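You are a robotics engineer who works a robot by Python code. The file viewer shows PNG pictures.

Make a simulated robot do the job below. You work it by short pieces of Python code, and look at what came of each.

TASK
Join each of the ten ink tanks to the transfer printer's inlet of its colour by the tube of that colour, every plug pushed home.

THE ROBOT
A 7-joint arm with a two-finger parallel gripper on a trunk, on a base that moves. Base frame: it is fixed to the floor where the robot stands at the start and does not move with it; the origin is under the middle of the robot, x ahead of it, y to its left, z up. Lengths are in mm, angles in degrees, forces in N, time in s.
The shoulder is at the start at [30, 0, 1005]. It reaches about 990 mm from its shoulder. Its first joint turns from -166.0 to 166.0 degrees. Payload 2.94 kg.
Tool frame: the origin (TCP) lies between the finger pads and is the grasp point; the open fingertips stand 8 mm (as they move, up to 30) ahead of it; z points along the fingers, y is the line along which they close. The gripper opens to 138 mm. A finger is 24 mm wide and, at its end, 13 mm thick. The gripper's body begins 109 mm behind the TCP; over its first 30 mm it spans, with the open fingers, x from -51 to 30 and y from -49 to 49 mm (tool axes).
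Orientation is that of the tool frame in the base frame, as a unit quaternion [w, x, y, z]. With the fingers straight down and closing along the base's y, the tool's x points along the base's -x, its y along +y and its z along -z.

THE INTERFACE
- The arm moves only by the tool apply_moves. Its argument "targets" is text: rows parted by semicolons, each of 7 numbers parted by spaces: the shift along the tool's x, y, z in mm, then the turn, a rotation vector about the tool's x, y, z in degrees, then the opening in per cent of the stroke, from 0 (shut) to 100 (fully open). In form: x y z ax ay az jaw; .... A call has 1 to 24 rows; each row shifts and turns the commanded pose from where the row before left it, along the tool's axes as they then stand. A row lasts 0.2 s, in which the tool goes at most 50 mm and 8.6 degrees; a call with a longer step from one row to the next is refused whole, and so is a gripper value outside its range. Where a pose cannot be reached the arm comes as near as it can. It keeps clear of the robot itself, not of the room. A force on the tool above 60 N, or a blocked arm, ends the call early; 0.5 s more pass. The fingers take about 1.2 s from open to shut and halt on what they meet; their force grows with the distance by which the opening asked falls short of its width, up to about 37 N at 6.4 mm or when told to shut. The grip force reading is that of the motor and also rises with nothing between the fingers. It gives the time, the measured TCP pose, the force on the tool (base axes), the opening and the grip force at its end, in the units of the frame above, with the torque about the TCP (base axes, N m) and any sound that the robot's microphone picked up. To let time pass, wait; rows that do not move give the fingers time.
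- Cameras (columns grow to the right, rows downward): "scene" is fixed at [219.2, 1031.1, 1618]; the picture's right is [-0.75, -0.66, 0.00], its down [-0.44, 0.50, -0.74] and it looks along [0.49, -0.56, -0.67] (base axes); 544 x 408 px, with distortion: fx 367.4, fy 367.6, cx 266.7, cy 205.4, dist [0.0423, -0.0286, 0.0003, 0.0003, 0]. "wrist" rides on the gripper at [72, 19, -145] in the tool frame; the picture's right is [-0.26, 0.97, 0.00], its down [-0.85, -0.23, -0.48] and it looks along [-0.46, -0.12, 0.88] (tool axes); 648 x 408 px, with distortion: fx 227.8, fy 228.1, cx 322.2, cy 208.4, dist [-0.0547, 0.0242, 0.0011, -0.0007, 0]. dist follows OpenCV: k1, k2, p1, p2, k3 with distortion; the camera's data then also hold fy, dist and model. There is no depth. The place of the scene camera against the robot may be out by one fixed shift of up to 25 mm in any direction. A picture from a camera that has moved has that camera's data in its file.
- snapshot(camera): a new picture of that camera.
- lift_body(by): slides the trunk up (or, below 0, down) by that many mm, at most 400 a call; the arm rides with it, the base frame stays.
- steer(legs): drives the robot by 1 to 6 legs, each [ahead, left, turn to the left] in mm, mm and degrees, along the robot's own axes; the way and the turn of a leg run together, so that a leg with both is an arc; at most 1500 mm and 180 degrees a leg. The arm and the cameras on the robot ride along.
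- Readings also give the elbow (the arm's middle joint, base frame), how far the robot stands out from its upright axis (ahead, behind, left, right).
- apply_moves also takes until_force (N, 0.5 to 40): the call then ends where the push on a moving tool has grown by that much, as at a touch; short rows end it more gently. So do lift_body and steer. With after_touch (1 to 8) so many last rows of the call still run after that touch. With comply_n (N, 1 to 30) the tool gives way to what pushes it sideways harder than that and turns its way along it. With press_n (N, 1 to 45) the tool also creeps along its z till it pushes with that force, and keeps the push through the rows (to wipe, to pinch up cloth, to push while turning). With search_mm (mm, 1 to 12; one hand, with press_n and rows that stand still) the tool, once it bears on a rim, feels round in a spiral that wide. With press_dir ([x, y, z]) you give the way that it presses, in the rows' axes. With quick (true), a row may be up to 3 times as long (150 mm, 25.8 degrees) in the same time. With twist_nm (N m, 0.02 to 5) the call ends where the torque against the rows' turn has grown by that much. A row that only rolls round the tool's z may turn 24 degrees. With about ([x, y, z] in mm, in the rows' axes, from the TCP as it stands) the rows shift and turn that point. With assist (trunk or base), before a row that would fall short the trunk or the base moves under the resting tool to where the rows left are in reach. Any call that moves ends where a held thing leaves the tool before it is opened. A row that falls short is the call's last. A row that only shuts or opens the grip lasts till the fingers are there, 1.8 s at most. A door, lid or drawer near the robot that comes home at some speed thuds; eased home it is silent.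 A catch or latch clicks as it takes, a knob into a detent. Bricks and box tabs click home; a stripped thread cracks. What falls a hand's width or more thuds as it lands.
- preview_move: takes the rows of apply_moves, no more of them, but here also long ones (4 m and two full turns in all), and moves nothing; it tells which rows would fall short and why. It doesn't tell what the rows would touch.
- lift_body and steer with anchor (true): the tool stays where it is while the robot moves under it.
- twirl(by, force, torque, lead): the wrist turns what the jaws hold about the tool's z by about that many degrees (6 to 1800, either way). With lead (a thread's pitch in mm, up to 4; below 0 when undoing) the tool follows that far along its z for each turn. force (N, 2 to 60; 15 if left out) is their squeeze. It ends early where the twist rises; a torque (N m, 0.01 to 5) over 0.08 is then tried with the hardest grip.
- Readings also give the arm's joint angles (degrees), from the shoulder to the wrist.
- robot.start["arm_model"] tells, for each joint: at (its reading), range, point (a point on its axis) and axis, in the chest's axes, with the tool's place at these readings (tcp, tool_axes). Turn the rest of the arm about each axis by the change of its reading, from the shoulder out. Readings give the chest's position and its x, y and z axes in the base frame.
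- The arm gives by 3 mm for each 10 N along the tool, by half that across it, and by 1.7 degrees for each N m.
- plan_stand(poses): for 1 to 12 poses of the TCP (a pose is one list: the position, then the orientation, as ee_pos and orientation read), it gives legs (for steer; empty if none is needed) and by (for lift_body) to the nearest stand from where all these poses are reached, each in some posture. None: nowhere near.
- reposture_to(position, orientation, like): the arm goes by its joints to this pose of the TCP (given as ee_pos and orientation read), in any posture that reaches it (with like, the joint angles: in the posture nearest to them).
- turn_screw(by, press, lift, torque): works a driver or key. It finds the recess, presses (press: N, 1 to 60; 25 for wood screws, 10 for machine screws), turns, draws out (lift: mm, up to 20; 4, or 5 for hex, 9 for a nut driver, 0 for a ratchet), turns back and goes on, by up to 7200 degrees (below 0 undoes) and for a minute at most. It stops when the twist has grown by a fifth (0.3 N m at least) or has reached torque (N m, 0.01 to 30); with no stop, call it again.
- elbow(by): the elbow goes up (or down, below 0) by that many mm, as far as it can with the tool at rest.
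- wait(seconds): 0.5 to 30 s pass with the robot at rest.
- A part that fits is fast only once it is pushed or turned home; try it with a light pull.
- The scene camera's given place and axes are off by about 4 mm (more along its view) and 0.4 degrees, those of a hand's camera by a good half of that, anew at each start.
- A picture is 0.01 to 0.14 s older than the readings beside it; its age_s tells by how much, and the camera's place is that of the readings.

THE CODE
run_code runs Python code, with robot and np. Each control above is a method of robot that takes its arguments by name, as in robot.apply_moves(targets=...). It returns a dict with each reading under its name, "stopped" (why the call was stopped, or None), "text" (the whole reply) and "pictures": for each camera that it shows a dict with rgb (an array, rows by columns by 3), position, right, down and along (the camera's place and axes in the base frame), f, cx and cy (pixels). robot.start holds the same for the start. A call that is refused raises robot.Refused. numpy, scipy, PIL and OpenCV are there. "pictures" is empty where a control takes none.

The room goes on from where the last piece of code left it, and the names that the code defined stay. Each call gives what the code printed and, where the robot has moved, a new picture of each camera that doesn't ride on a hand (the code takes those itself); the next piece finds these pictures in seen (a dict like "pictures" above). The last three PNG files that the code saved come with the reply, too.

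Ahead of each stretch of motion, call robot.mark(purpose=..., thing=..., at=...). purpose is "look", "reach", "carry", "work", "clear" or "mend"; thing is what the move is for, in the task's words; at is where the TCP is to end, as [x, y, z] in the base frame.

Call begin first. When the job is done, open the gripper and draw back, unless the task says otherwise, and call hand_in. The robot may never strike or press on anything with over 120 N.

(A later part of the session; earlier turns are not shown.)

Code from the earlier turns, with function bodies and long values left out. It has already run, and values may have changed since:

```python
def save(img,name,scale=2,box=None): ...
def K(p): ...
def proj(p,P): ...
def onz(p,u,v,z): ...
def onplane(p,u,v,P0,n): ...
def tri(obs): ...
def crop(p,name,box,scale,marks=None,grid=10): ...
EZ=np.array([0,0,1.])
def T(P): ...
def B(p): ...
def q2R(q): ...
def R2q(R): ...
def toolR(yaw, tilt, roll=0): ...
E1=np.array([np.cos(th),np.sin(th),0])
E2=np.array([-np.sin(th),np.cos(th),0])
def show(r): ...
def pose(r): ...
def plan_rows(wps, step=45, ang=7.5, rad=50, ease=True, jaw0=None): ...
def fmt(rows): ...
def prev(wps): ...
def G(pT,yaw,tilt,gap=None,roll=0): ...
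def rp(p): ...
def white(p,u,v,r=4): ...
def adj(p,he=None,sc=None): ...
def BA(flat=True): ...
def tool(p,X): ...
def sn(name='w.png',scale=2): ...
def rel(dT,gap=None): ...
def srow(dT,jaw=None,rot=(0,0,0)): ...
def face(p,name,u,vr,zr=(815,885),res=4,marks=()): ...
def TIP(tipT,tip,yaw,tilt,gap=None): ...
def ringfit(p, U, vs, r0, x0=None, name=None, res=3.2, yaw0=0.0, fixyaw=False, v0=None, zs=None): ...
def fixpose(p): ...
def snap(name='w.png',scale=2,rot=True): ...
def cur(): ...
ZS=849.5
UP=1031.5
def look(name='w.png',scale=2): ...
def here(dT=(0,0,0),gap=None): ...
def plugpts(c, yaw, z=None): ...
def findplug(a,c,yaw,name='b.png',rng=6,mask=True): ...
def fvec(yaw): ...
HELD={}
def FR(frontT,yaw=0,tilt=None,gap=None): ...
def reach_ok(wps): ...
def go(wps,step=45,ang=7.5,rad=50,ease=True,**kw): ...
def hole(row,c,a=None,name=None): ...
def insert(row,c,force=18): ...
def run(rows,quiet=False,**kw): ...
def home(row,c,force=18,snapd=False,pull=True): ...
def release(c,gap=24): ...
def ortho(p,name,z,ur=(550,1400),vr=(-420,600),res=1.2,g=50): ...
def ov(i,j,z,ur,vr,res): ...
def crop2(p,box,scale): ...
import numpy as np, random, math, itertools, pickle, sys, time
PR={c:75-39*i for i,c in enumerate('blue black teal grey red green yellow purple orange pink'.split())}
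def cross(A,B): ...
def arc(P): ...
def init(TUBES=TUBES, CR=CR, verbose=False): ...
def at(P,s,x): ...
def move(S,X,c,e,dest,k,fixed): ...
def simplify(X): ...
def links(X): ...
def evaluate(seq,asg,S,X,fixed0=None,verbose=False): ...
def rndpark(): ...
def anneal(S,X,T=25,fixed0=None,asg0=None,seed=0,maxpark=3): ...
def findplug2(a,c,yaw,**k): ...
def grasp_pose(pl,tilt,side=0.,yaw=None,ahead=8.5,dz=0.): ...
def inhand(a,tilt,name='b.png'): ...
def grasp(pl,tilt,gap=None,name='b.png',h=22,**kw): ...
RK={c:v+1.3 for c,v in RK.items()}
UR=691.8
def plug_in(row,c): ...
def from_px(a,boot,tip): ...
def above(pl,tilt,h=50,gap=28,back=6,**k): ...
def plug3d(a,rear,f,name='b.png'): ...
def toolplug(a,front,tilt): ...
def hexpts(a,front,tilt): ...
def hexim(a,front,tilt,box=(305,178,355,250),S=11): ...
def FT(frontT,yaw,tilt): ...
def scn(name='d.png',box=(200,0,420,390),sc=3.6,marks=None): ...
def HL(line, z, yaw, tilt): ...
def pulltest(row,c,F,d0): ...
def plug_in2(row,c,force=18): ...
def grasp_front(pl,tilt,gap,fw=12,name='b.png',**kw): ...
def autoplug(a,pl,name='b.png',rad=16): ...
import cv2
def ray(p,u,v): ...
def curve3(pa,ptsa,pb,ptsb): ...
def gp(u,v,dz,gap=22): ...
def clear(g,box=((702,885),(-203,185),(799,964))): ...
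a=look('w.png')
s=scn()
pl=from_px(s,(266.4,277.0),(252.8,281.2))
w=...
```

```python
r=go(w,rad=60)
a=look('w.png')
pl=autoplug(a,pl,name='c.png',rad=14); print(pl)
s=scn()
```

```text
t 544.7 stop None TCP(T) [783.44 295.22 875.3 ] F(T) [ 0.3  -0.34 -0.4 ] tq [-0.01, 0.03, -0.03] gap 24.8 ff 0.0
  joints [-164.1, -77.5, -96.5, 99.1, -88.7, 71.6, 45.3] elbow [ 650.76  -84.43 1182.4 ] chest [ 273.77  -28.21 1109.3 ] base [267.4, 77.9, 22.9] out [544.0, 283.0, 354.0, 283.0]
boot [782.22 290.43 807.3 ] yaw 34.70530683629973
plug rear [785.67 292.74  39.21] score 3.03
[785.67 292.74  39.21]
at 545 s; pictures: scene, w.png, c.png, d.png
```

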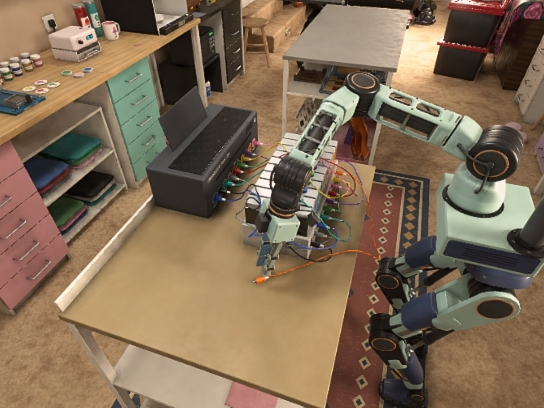

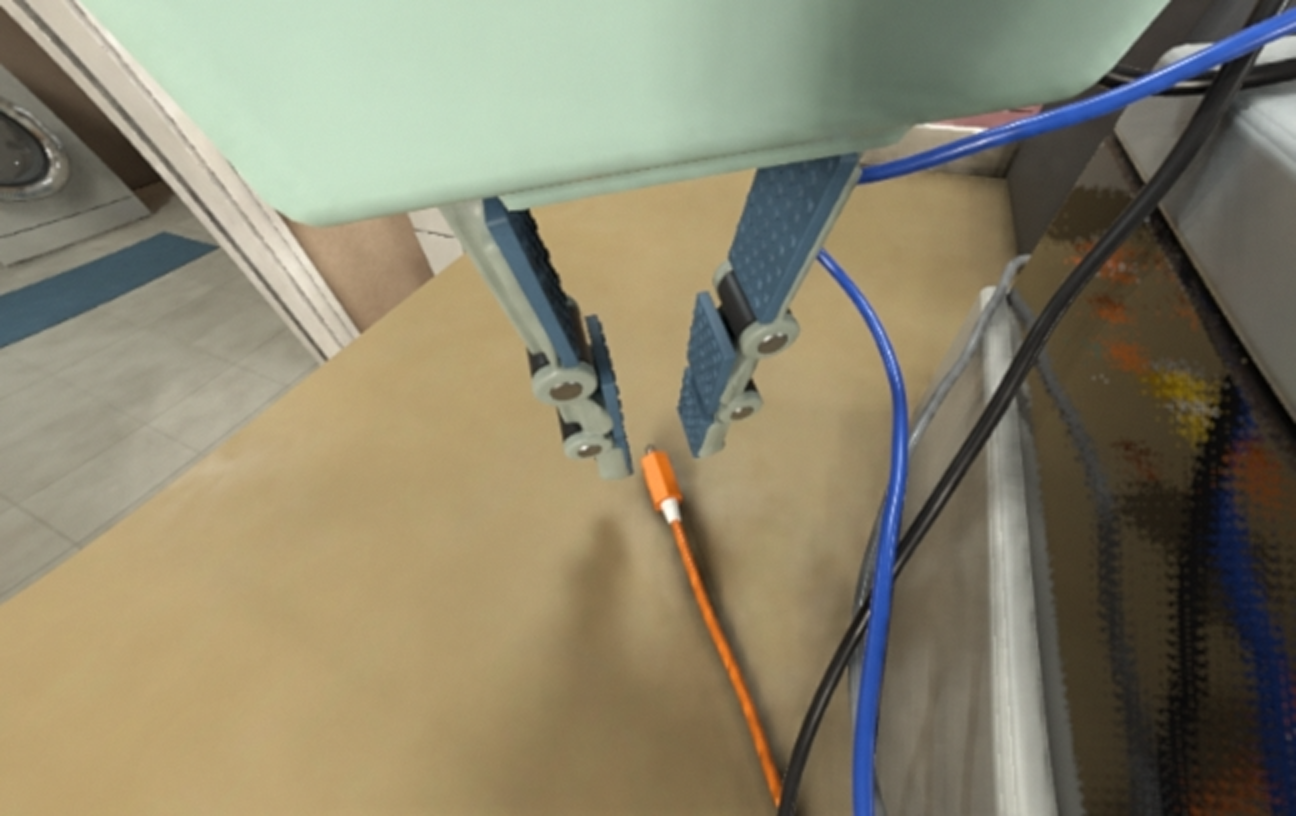

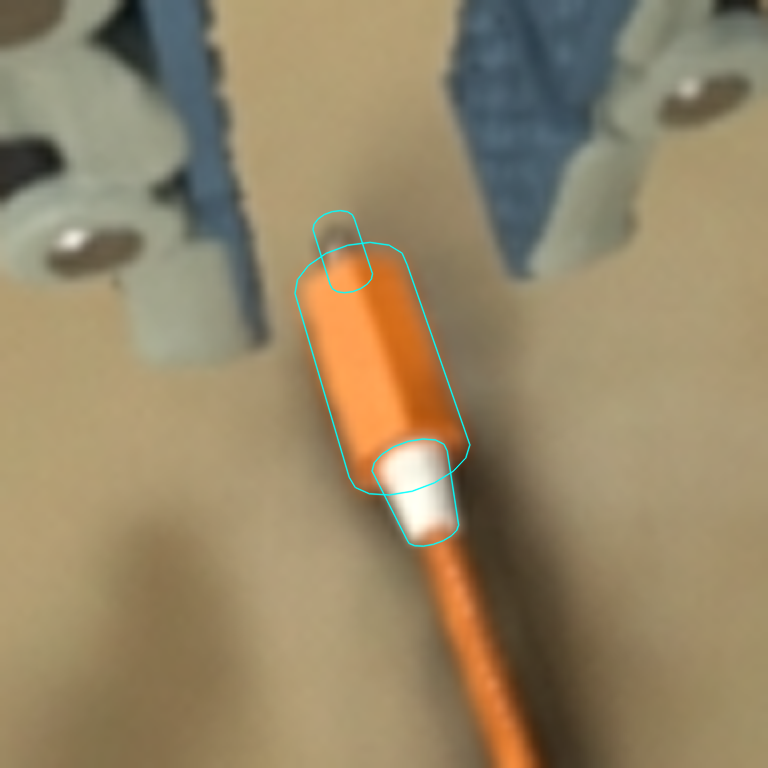

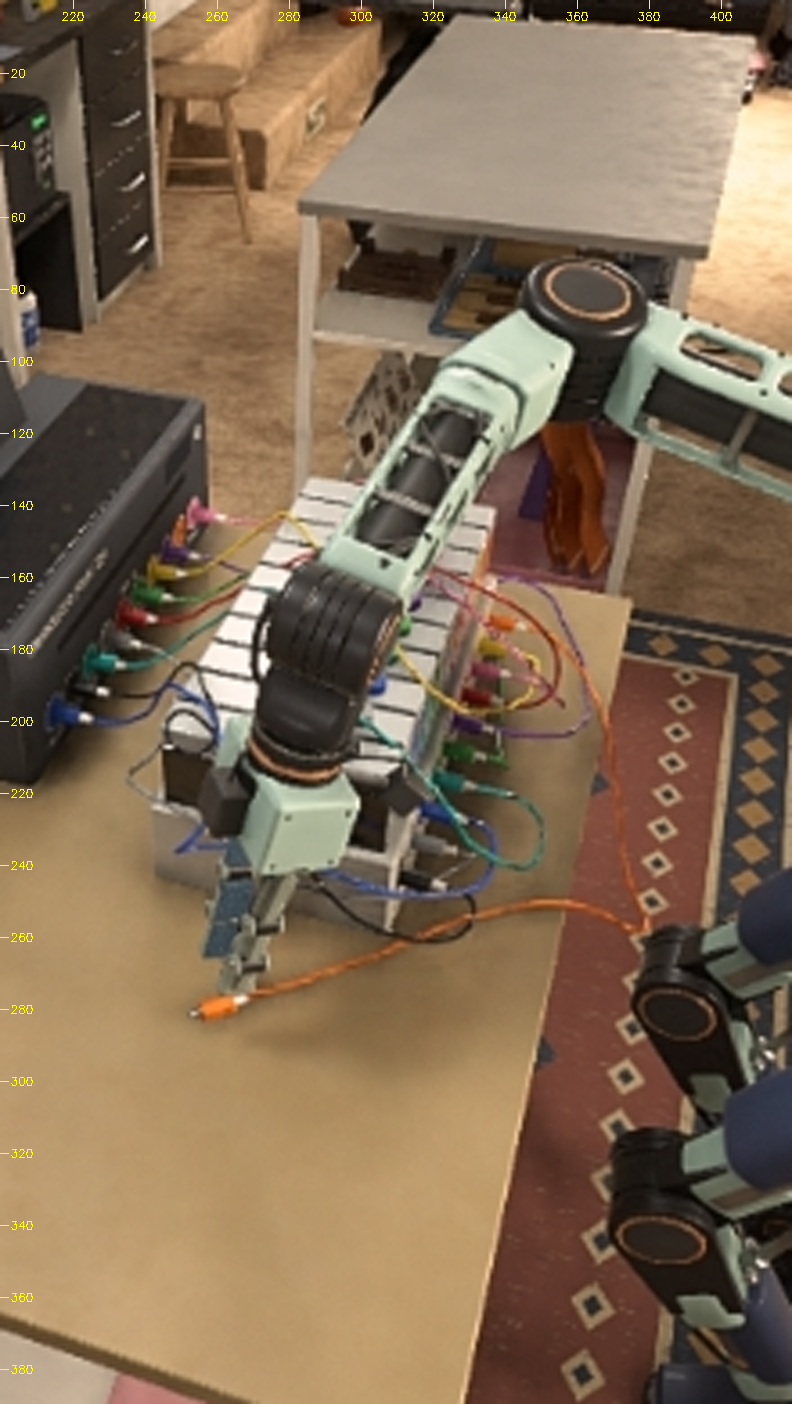

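```python
r=grasp(pl,14,gap=25,dz=-1.5,ahead=9)
print(HELD)
w=[FT([800,308,865],38,14),FT([720,305,980],22,14),FT([675,240,1130],0,14),FT([680,60,1230],0,14),FT([710,-100,1280],0,18),FT([850,-180,1350],0,36),FT([975,-210,1335],0,46)]
prev(w)
```

```text
t 546.7 stop None TCP(T) [783.84 293.54 832.7 ] F(T) [ 0.15  0.91 -0.1 ] tq [-0.04, 0.01, 0.01] gap 15.3 ff 36.6
  joints [-163.8, -83.3, -97.3, 99.4, -94.6, 71.3, 46.1] elbow [ 656.89  -90.35 1144.9 ] chest [ 272.92  -27.11 1106.4 ] base [267.4, 77.9, 22.9] out [545.0, 283.0, 352.0, 283.0]
grasp err [-1.4  -0.14  0.14]
plug rear [785.67 293.7   31.89] score 3.33
front in tool [-19.1   -2.05  31.07] yaw diff -7.5
{'tilt': 14, 'front': array([-19.1 ,  -2.  ,  31.07])}
preview: every row is in reach
at 547 s; pictures: scene, b.png
```

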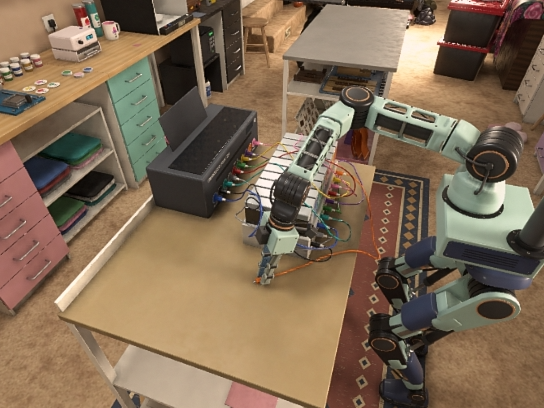

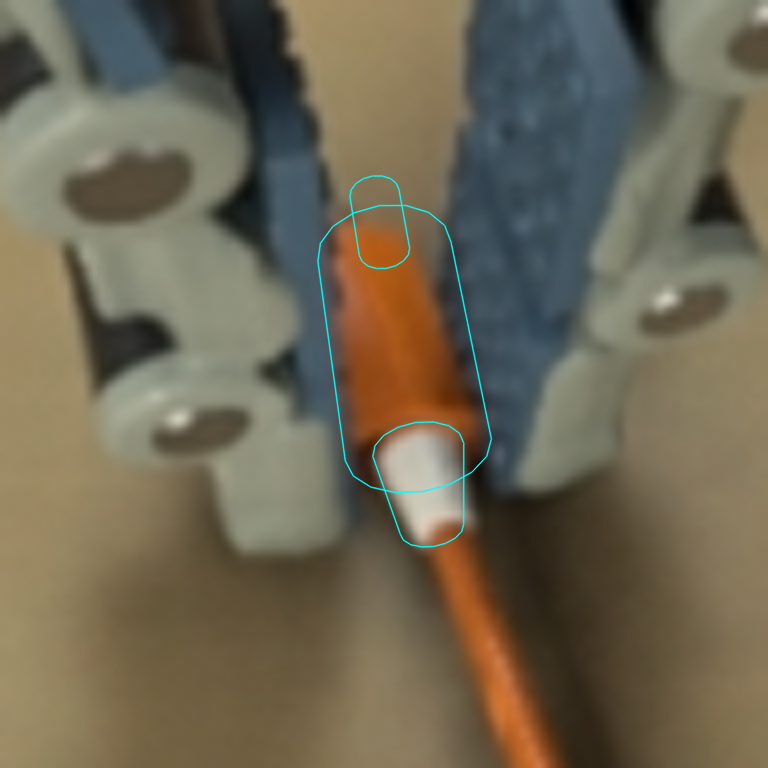

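```python
robot.mark(purpose='carry',thing='orange tube plug to the printer',at=list(B([UP-40,-237,905])))
r=go(w[:5],rad=50)
s=scn()
a=look('w.png')
```

```text
t 550.7 stop None TCP(T) [ 683.52  -95.18 1308.8 ] F(T) [-0.63  0.04 -0.5 ] tq [0.01, -0.01, -0.01] gap 15.3 ff 36.5
  joints [-91.8, -41.8, -49.7, 89.8, -45.0, 101.0, 31.2] elbow [ 338.89 -247.69 1390.4 ] chest [ 274.14  -26.74 1107.  ] base [267.4, 78.0, 22.9] out [429.0, 283.0, 283.0, 299.0]
at 551 s; pictures: scene, d.png, w.png
```

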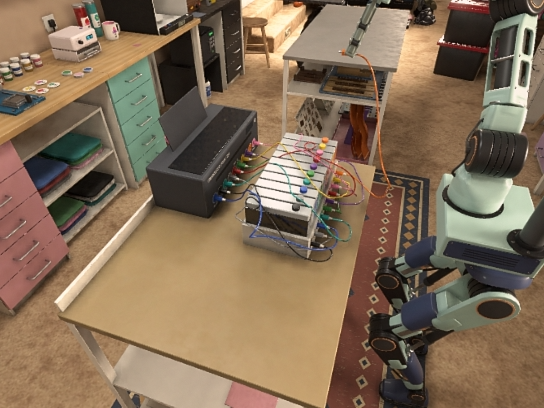

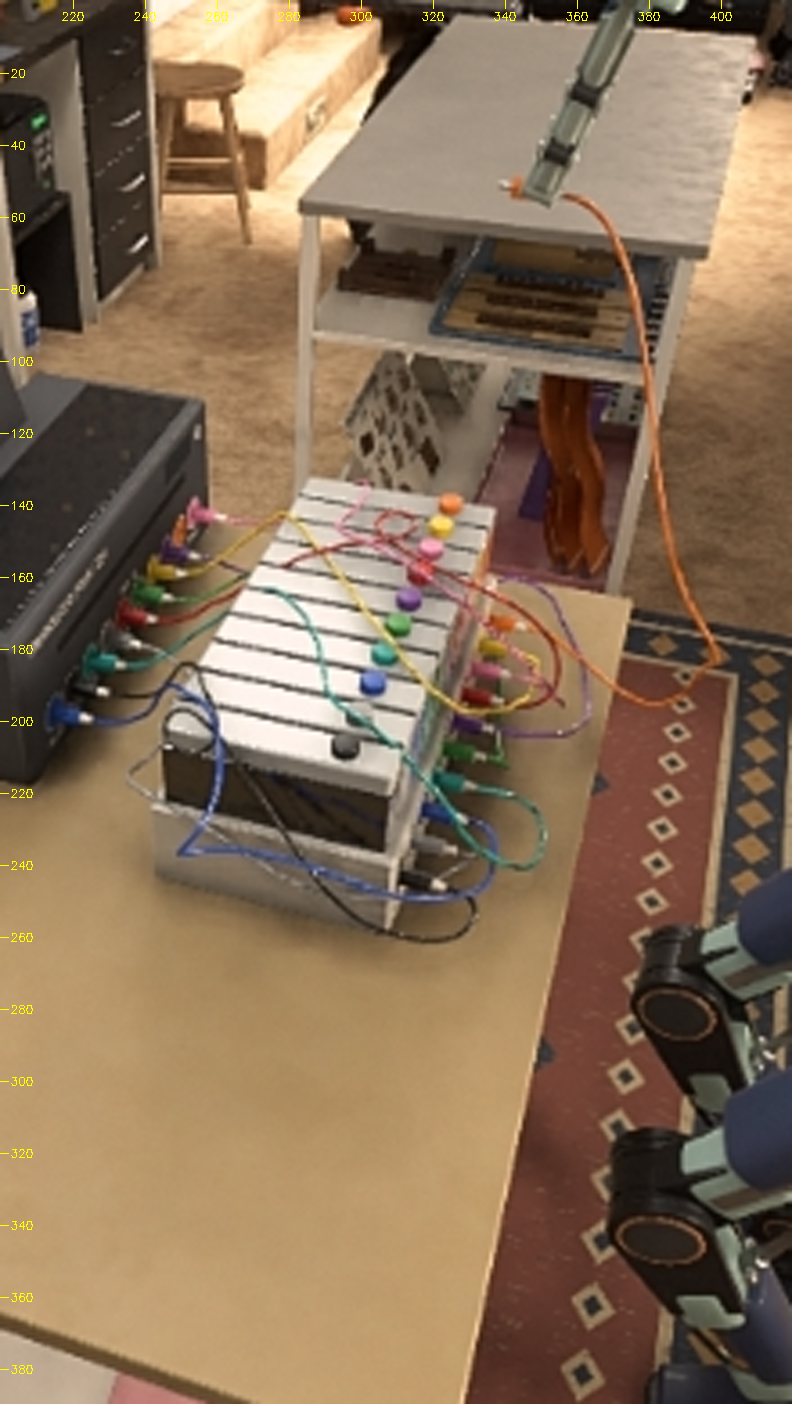

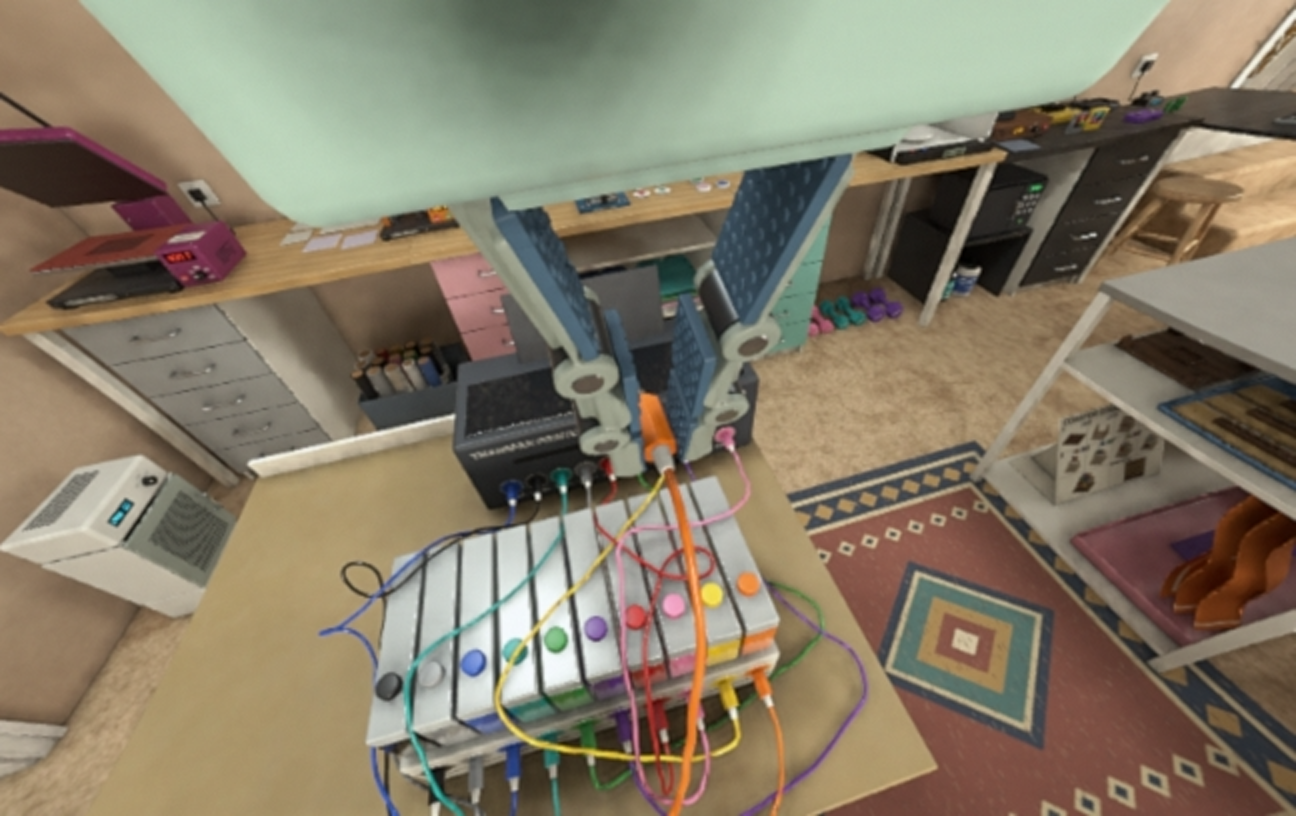

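```python
w2=w[5:]+[FT([1000,-225,1200],0,34),FT([1003,-236,1020],0,18),FR([UP-25,-237,900]),FR([UP-22,-237,876])]
r=go(w2,rad=50)
a=look('w.png')
_=hole('P','orange',a)
s=scn(); crop(s,'s.png',(220,90,390,250),6)
```

```text
t 556.0 stop None TCP(T) [ 983.43 -236.2   898.3 ] F(T) [-0.13 -0.06  0.6 ] tq [-0.03, -0.03, 0.0] gap 15.3 ff 37.0
  joints [-132.5, -75.4, -106.6, 59.1, -70.9, 69.8, 9.5] elbow [ 566.5  -259.62 1189.1 ] chest [ 273.23  -27.67 1106.3 ] base [267.4, 77.9, 22.9] out [728.0, 283.0, 283.0, 308.0]
ringfit [ 0.21  0.64 -1.14  0.35 15.57  0.43] sd [0.51 0.2  0.59 0.1  0.04 0.12] n 237 mad 0.2205566293095185
hole T [1031.71 -236.06  848.36] in tool [-33.56  -0.95  60.86] to go [ 21.32   1.16 -25.35]
at 556 s; pictures: scene, w.png, d.png, s.png
```

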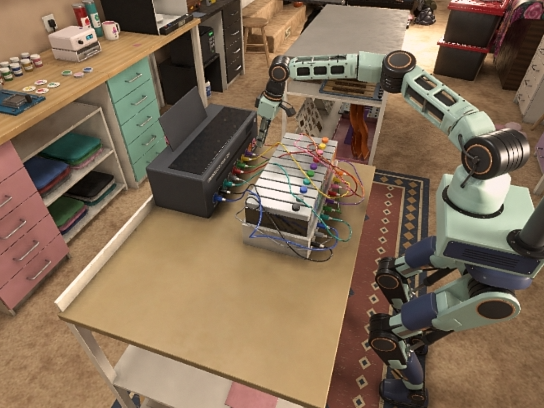

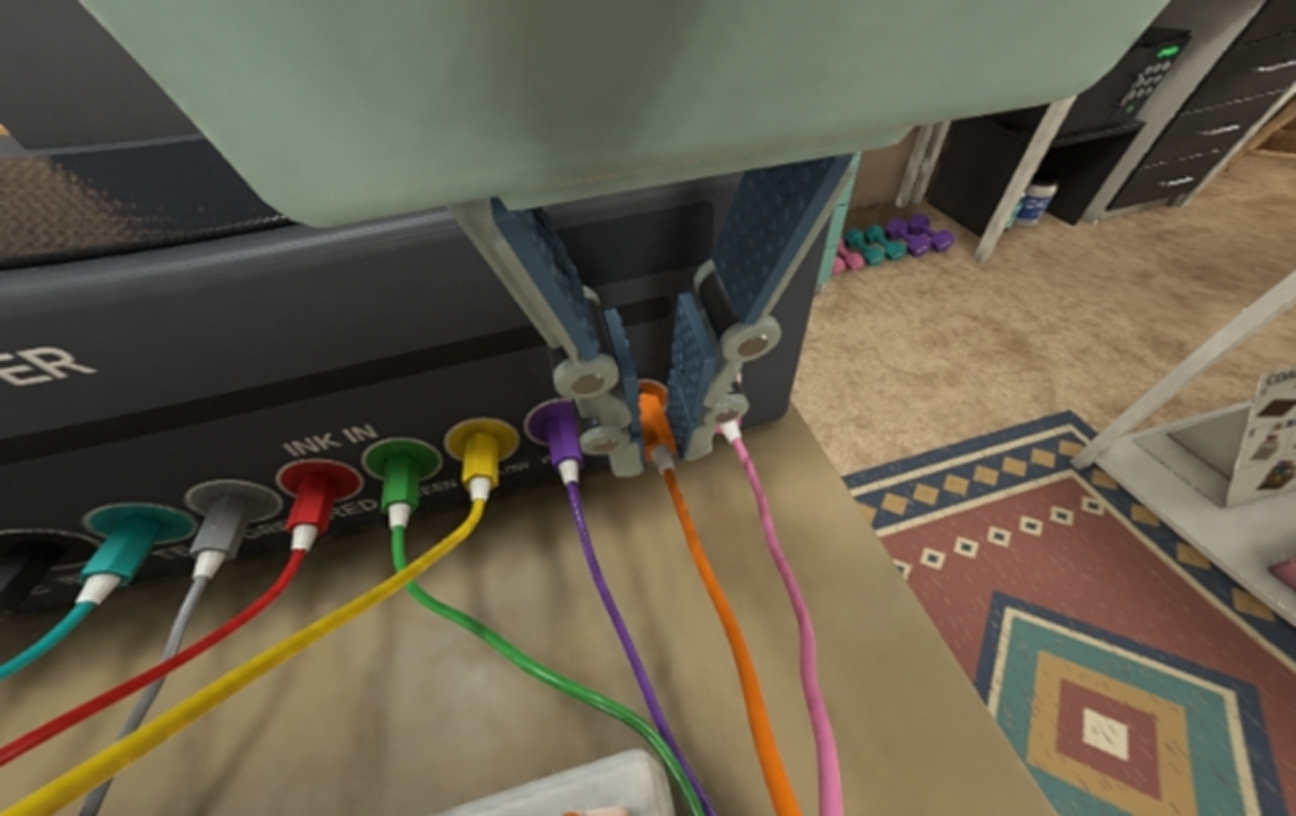

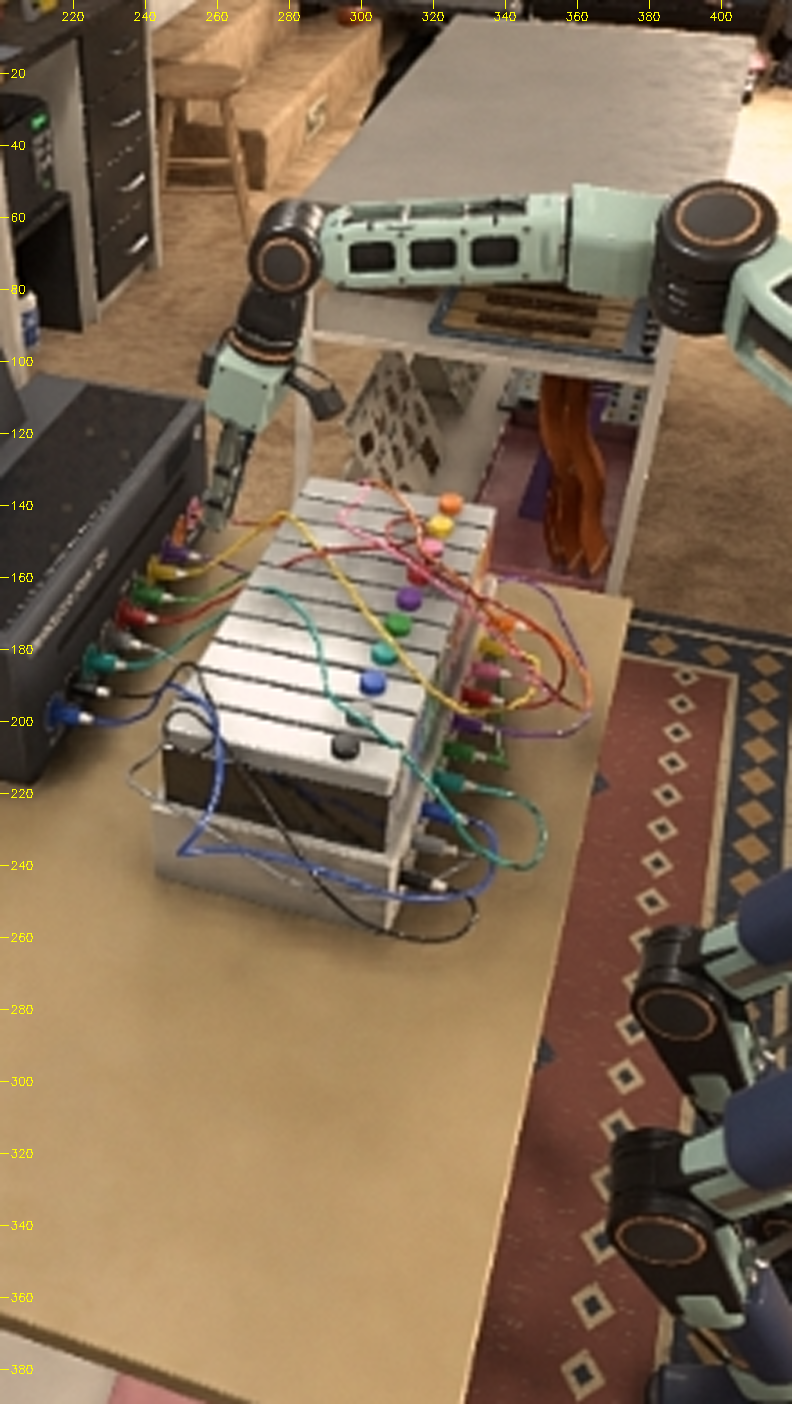

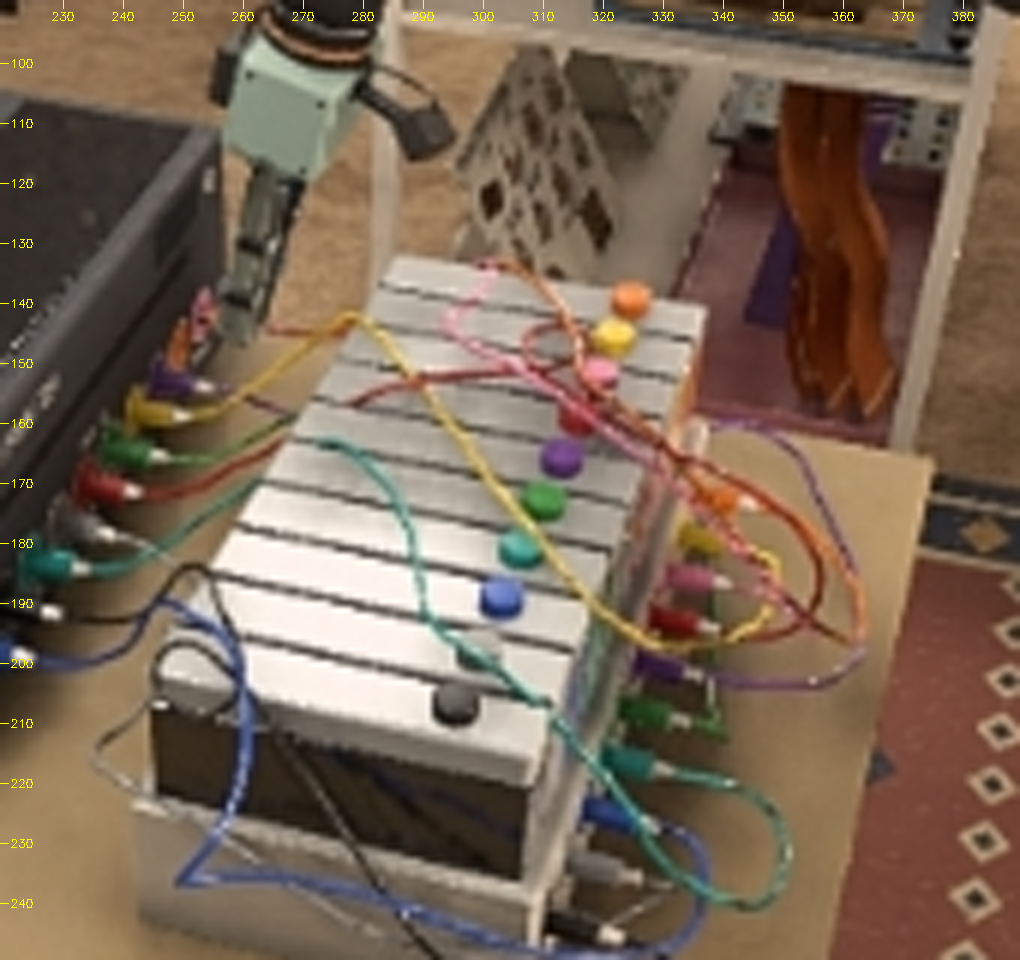

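```python
r=go([FR([UP-15,-236.6,ZS+0.5],0)])
robot.mark(purpose='work',thing='orange tube plug into the printer',at=list(B([UP-26,-236,876])))
r=plug_in2('P','orange')
a=look('w.png')
```

```text
t 556.6 stop None TCP(T) [ 989.29 -236.63  875.8 ] F(T) [-0.17 -0.15 -0.3 ] tq [-0.04, -0.03, -0.02] gap 15.3 ff 37.1
  joints [-134.6, -75.3, -111.9, 57.5, -67.9, 66.4, 8.5] elbow [ 575.   -249.79 1184.8 ] chest [ 273.38  -27.3  1105.6 ] base [267.4, 77.9, 22.9] out [735.0, 283.0, 283.0, 300.0]
ringfit [ 0.27  0.38 -1.09  0.37 15.67  0.41] sd [0.49 0.16 0.5  0.11 0.03 0.12] n 207 mad 0.14520582324213294
hole T [1031.77 -236.32  848.41] in tool [-33.45  -0.9   37.19] to go [15.42  1.07 -2.38]
  >> ['stopped in row 4: the force on the tool changed by as much as was asked; the commanded pose now lies on the ro']
F [-2.31 -1.44  0.7 ] stopped in row 4: the force on the tool changed by as much as was asked; the commanded pose now lies on the row's line, as far along as the tool got
ringfit [ 0.42  0.62 -0.87  0.31 15.69  0.41] sd [0.5  0.16 0.52 0.12 0.03 0.13] n 198 mad 0.12134137627187691
hole T [1031.92 -236.08  848.63] in tool [-27.78  -2.44  32.69] to go [ 8.81 -0.45  0.54]
  >> ['the tool went since the first touch: [9.5, 3.1, 2.0]', 'heard: snap', 'stopped in row 6: it sank and bears again, or is held from two sides; the commanded pose is now the measured o']
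search: F [-3.62  0.38  0.7 ] snap True
ringfit [ 0.95 -0.27 -0.78  0.42 15.66  0.55] sd [0.47 0.17 0.58 0.11 0.03 0.14] n 203 mad 0.15742671166850822
hole T [1032.45 -236.97  848.72] in tool [-19.08  -1.64  32.18] to go [ 0.2   0.35 -1.1 ]
pull 2.9479000337598675 [ 4.2  -0.86  0.96]
ringfit [ 2.06  0.22 -1.24  0.56 15.65  0.58] sd [0.51 0.17 0.62 0.12 0.03 0.15] n 204 mad 0.1706962360037565
hole T [1033.56 -236.48  848.26] in tool [-19.49  -1.53  32.72] to go [ 0.73  0.46 -1.54]
HELD
at 563 s; pictures: scene, w.png
```

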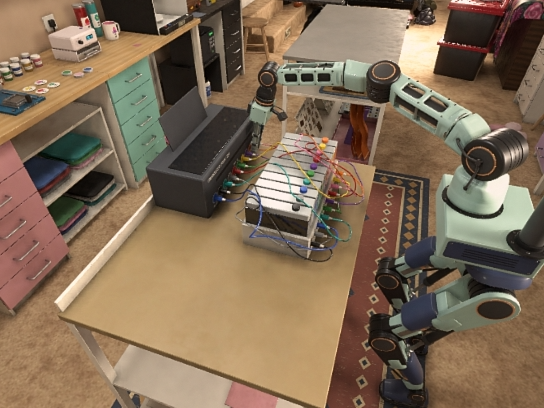

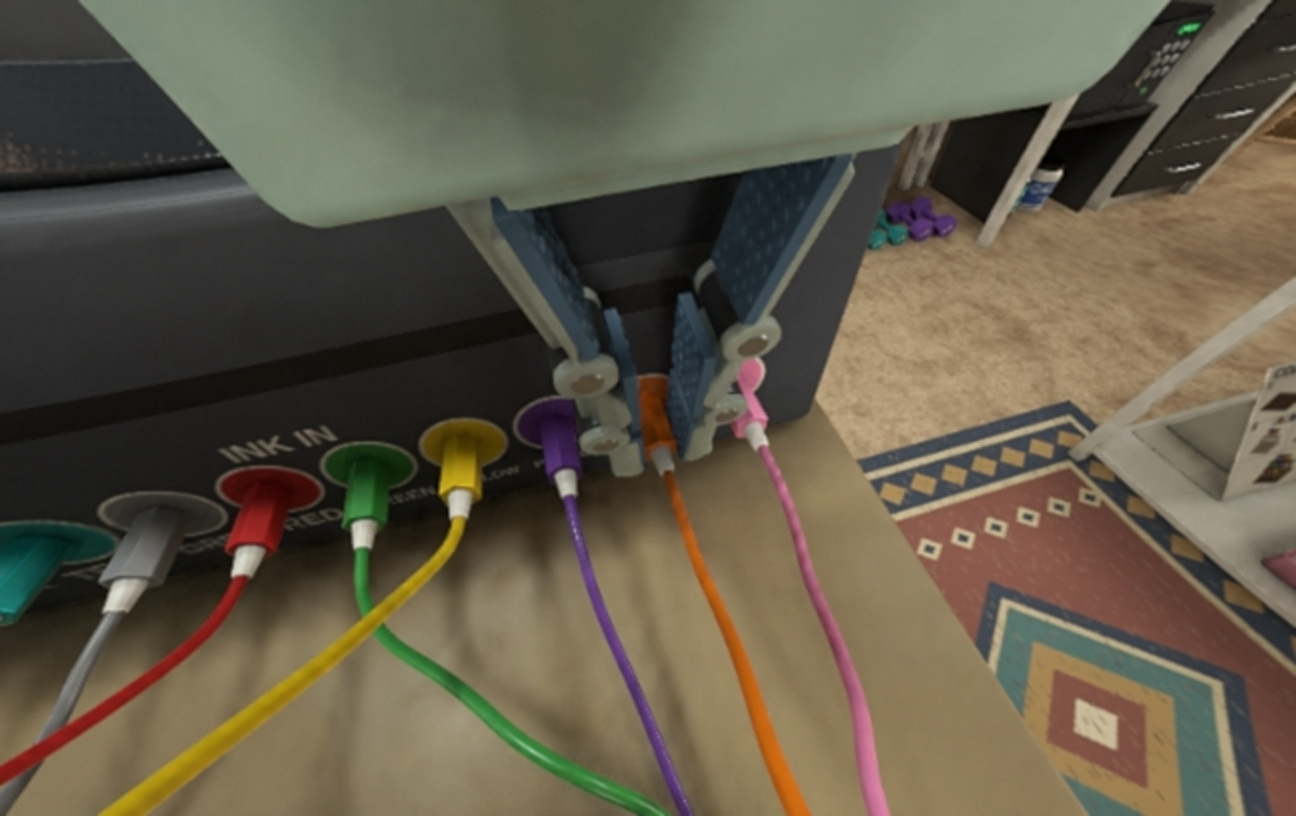

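```python
release('orange')
robot.mark(purpose='clear',thing='printer and tubes',at=list(B([985,-110,1030])))
r=go([here((-10,0,60),24),G([995,-200,985],0,10,40),G([990,-105,1010],0,5,70)],rad=40)
aP=look('w.png')
def rowcheck(a,row,name):
    U=UP if row=='P' else UR; D=PR if row=='P' else RK
    from PIL import Image, ImageDraw
    # view on the plane of the sockets' height; marks where each boot should be if home
    us=np.arange(U+12,U-70,-0.25); vs=np.arange(max(D.values())+25,min(D.values())-25,-0.25)
    UU,VV=np.meshgrid(us,vs,indexing='ij')
    P=UU[...,None]*np.array(E1)+VV[...,None]*np.array(E2)+ZS*np.array(EZ)
    P=P+ (B([0,0,0]))
    q=np.array(proj(a,P.reshape(-1,3))).reshape(*UU.shape,2).astype(np.float32)
    im=cv2.remap(a['rgb'],q[...,0],q[...,1],cv2.INTER_CUBIC)
    I=Image.fromarray(im); d=ImageDraw.Draw(I)
    for uu,c in ((U,(0,255,255)),(U-27,(255,255,0)),(U-36,(0,255,0))):
        y=(us[0]-uu)/0.25; d.line([(0,y),(I.width,y)],fill=c)
    I.save(name)
    return im
try:
    rowcheck(aP,'P','p.png')
except Exception as e: print('err',e, type(PR))
```

```text
t 565.6 stop None TCP(T) [ 986.78 -105.65 1034.7 ] F(T) [0.47 0.35 1.2 ] tq [0.01, 0.01, 0.03] gap 69.4 ff 0.0
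  joints [-154.7, -66.4, -109.0, 36.6, -61.8, 93.9, 10.1] elbow [ 621.49 -137.64 1238.5 ] chest [ 273.27  -25.96 1104.3 ] base [267.4, 77.9, 22.9] out [753.0, 283.0, 283.0, 283.0]
at 566 s; pictures: scene, w.png, p.png
```

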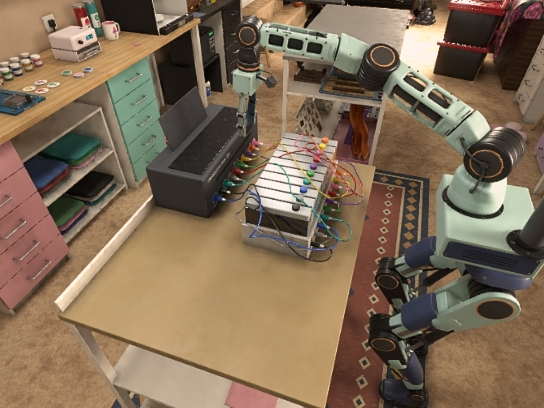

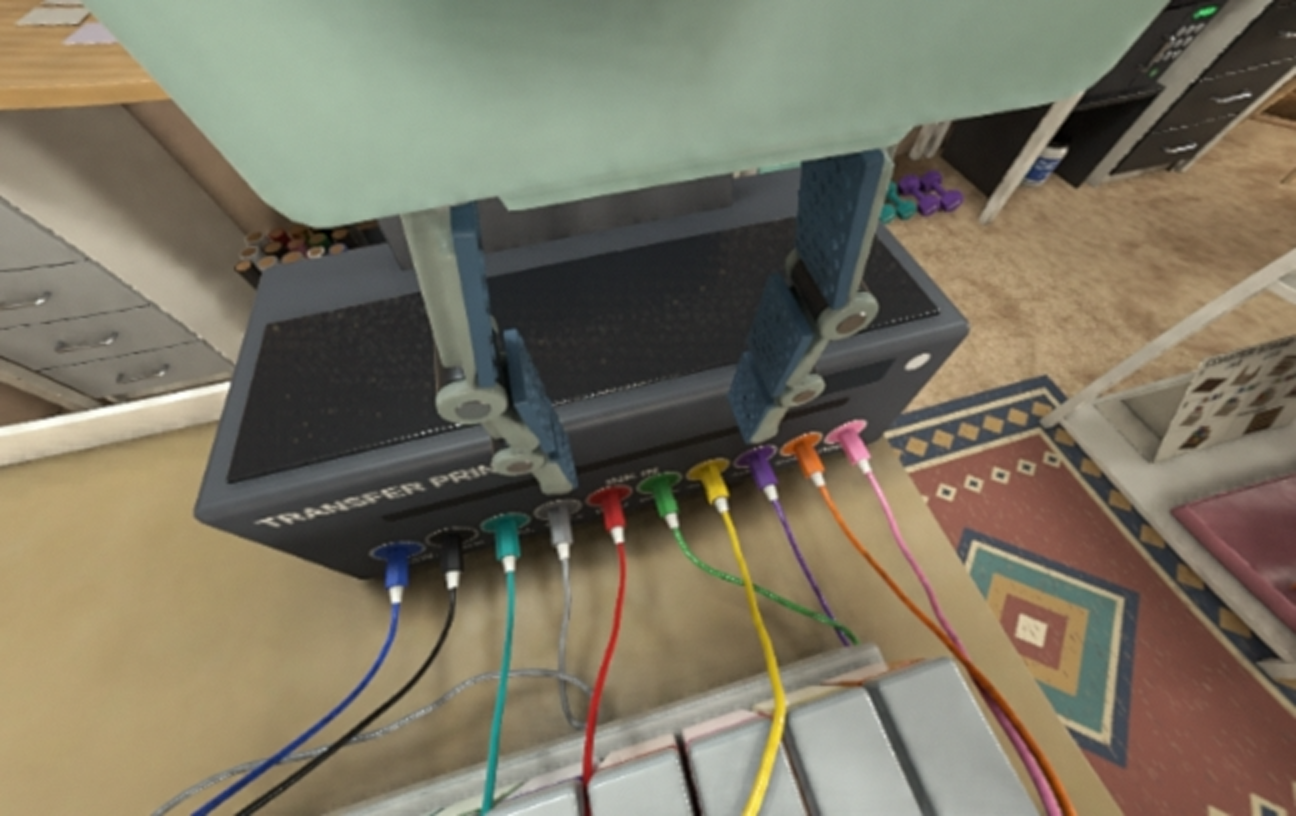

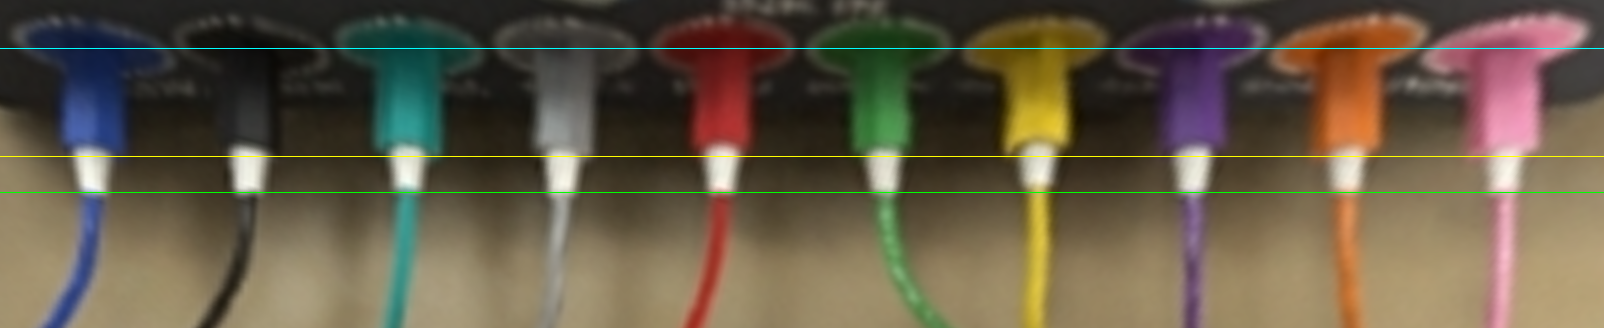

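```python
robot.mark(purpose='clear',thing='tanks and tubes',at=list(B([670,-15,1110])))
r=go([G([860,-70,1080],0,5,100),G([675,-15,1085],0,8,120)],rad=60)
aR=look('w.png')
rowcheck(aR,'R','p.png')
s=scn()
```

```text
t 568.0 stop None TCP(T) [ 670.19  -17.64 1111.1 ] F(T) [-0.26  0.97 -0.1 ] tq [0.01, 0.03, -0.02] gap 122.3 ff 0.0
  joints [-95.7, -38.8, -65.2, 117.2, -40.5, 77.3, 42.9] elbow [ 356.37 -235.66 1394.2 ] chest [ 273.31  -25.87 1104.5 ] base [267.4, 78.0, 22.9] out [430.0, 283.0, 283.0, 285.0]
at 568 s; pictures: scene, w.png, p.png, d.png
```

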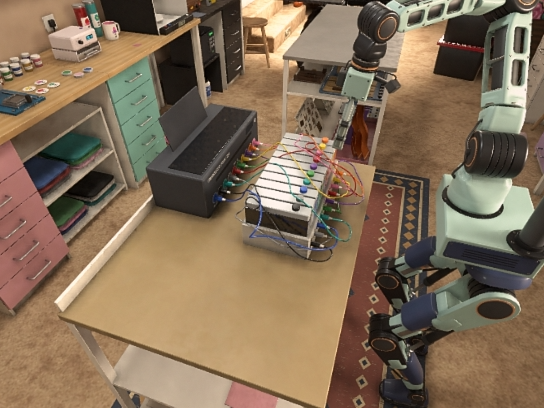

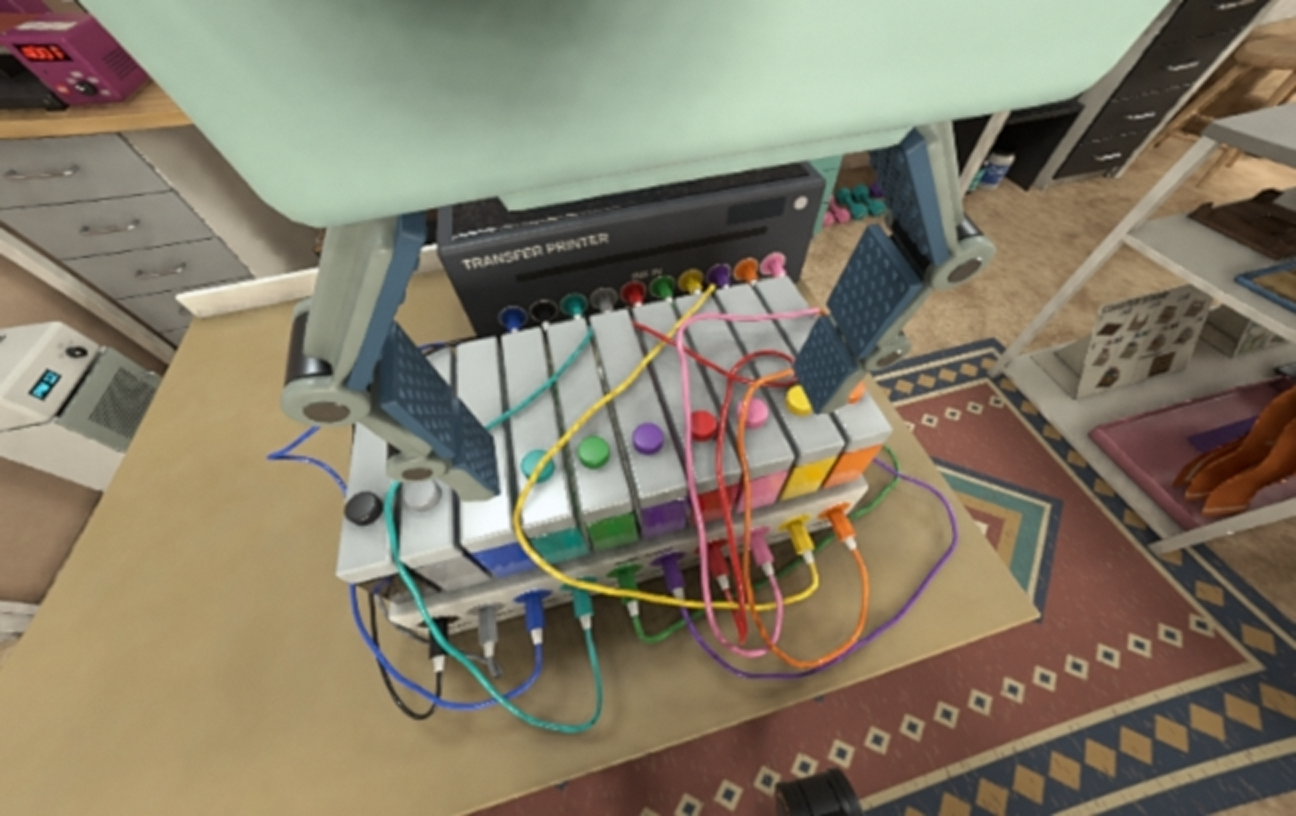

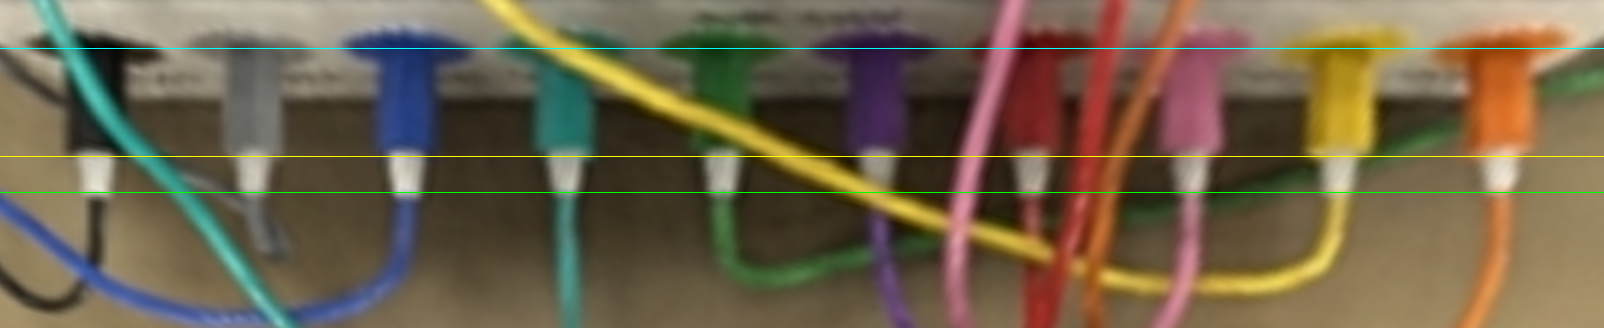

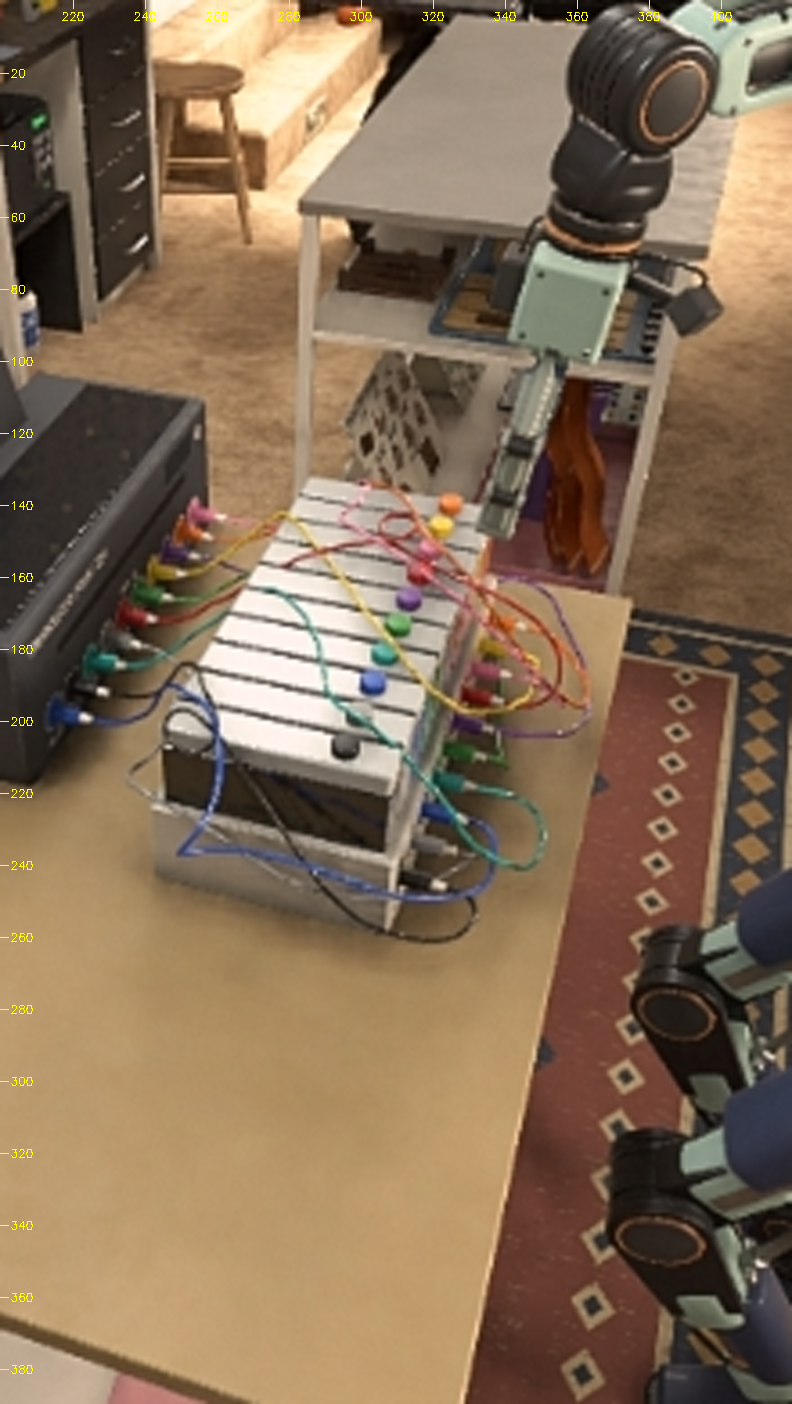

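Request:
hand_in()

```text
Handed in.
```

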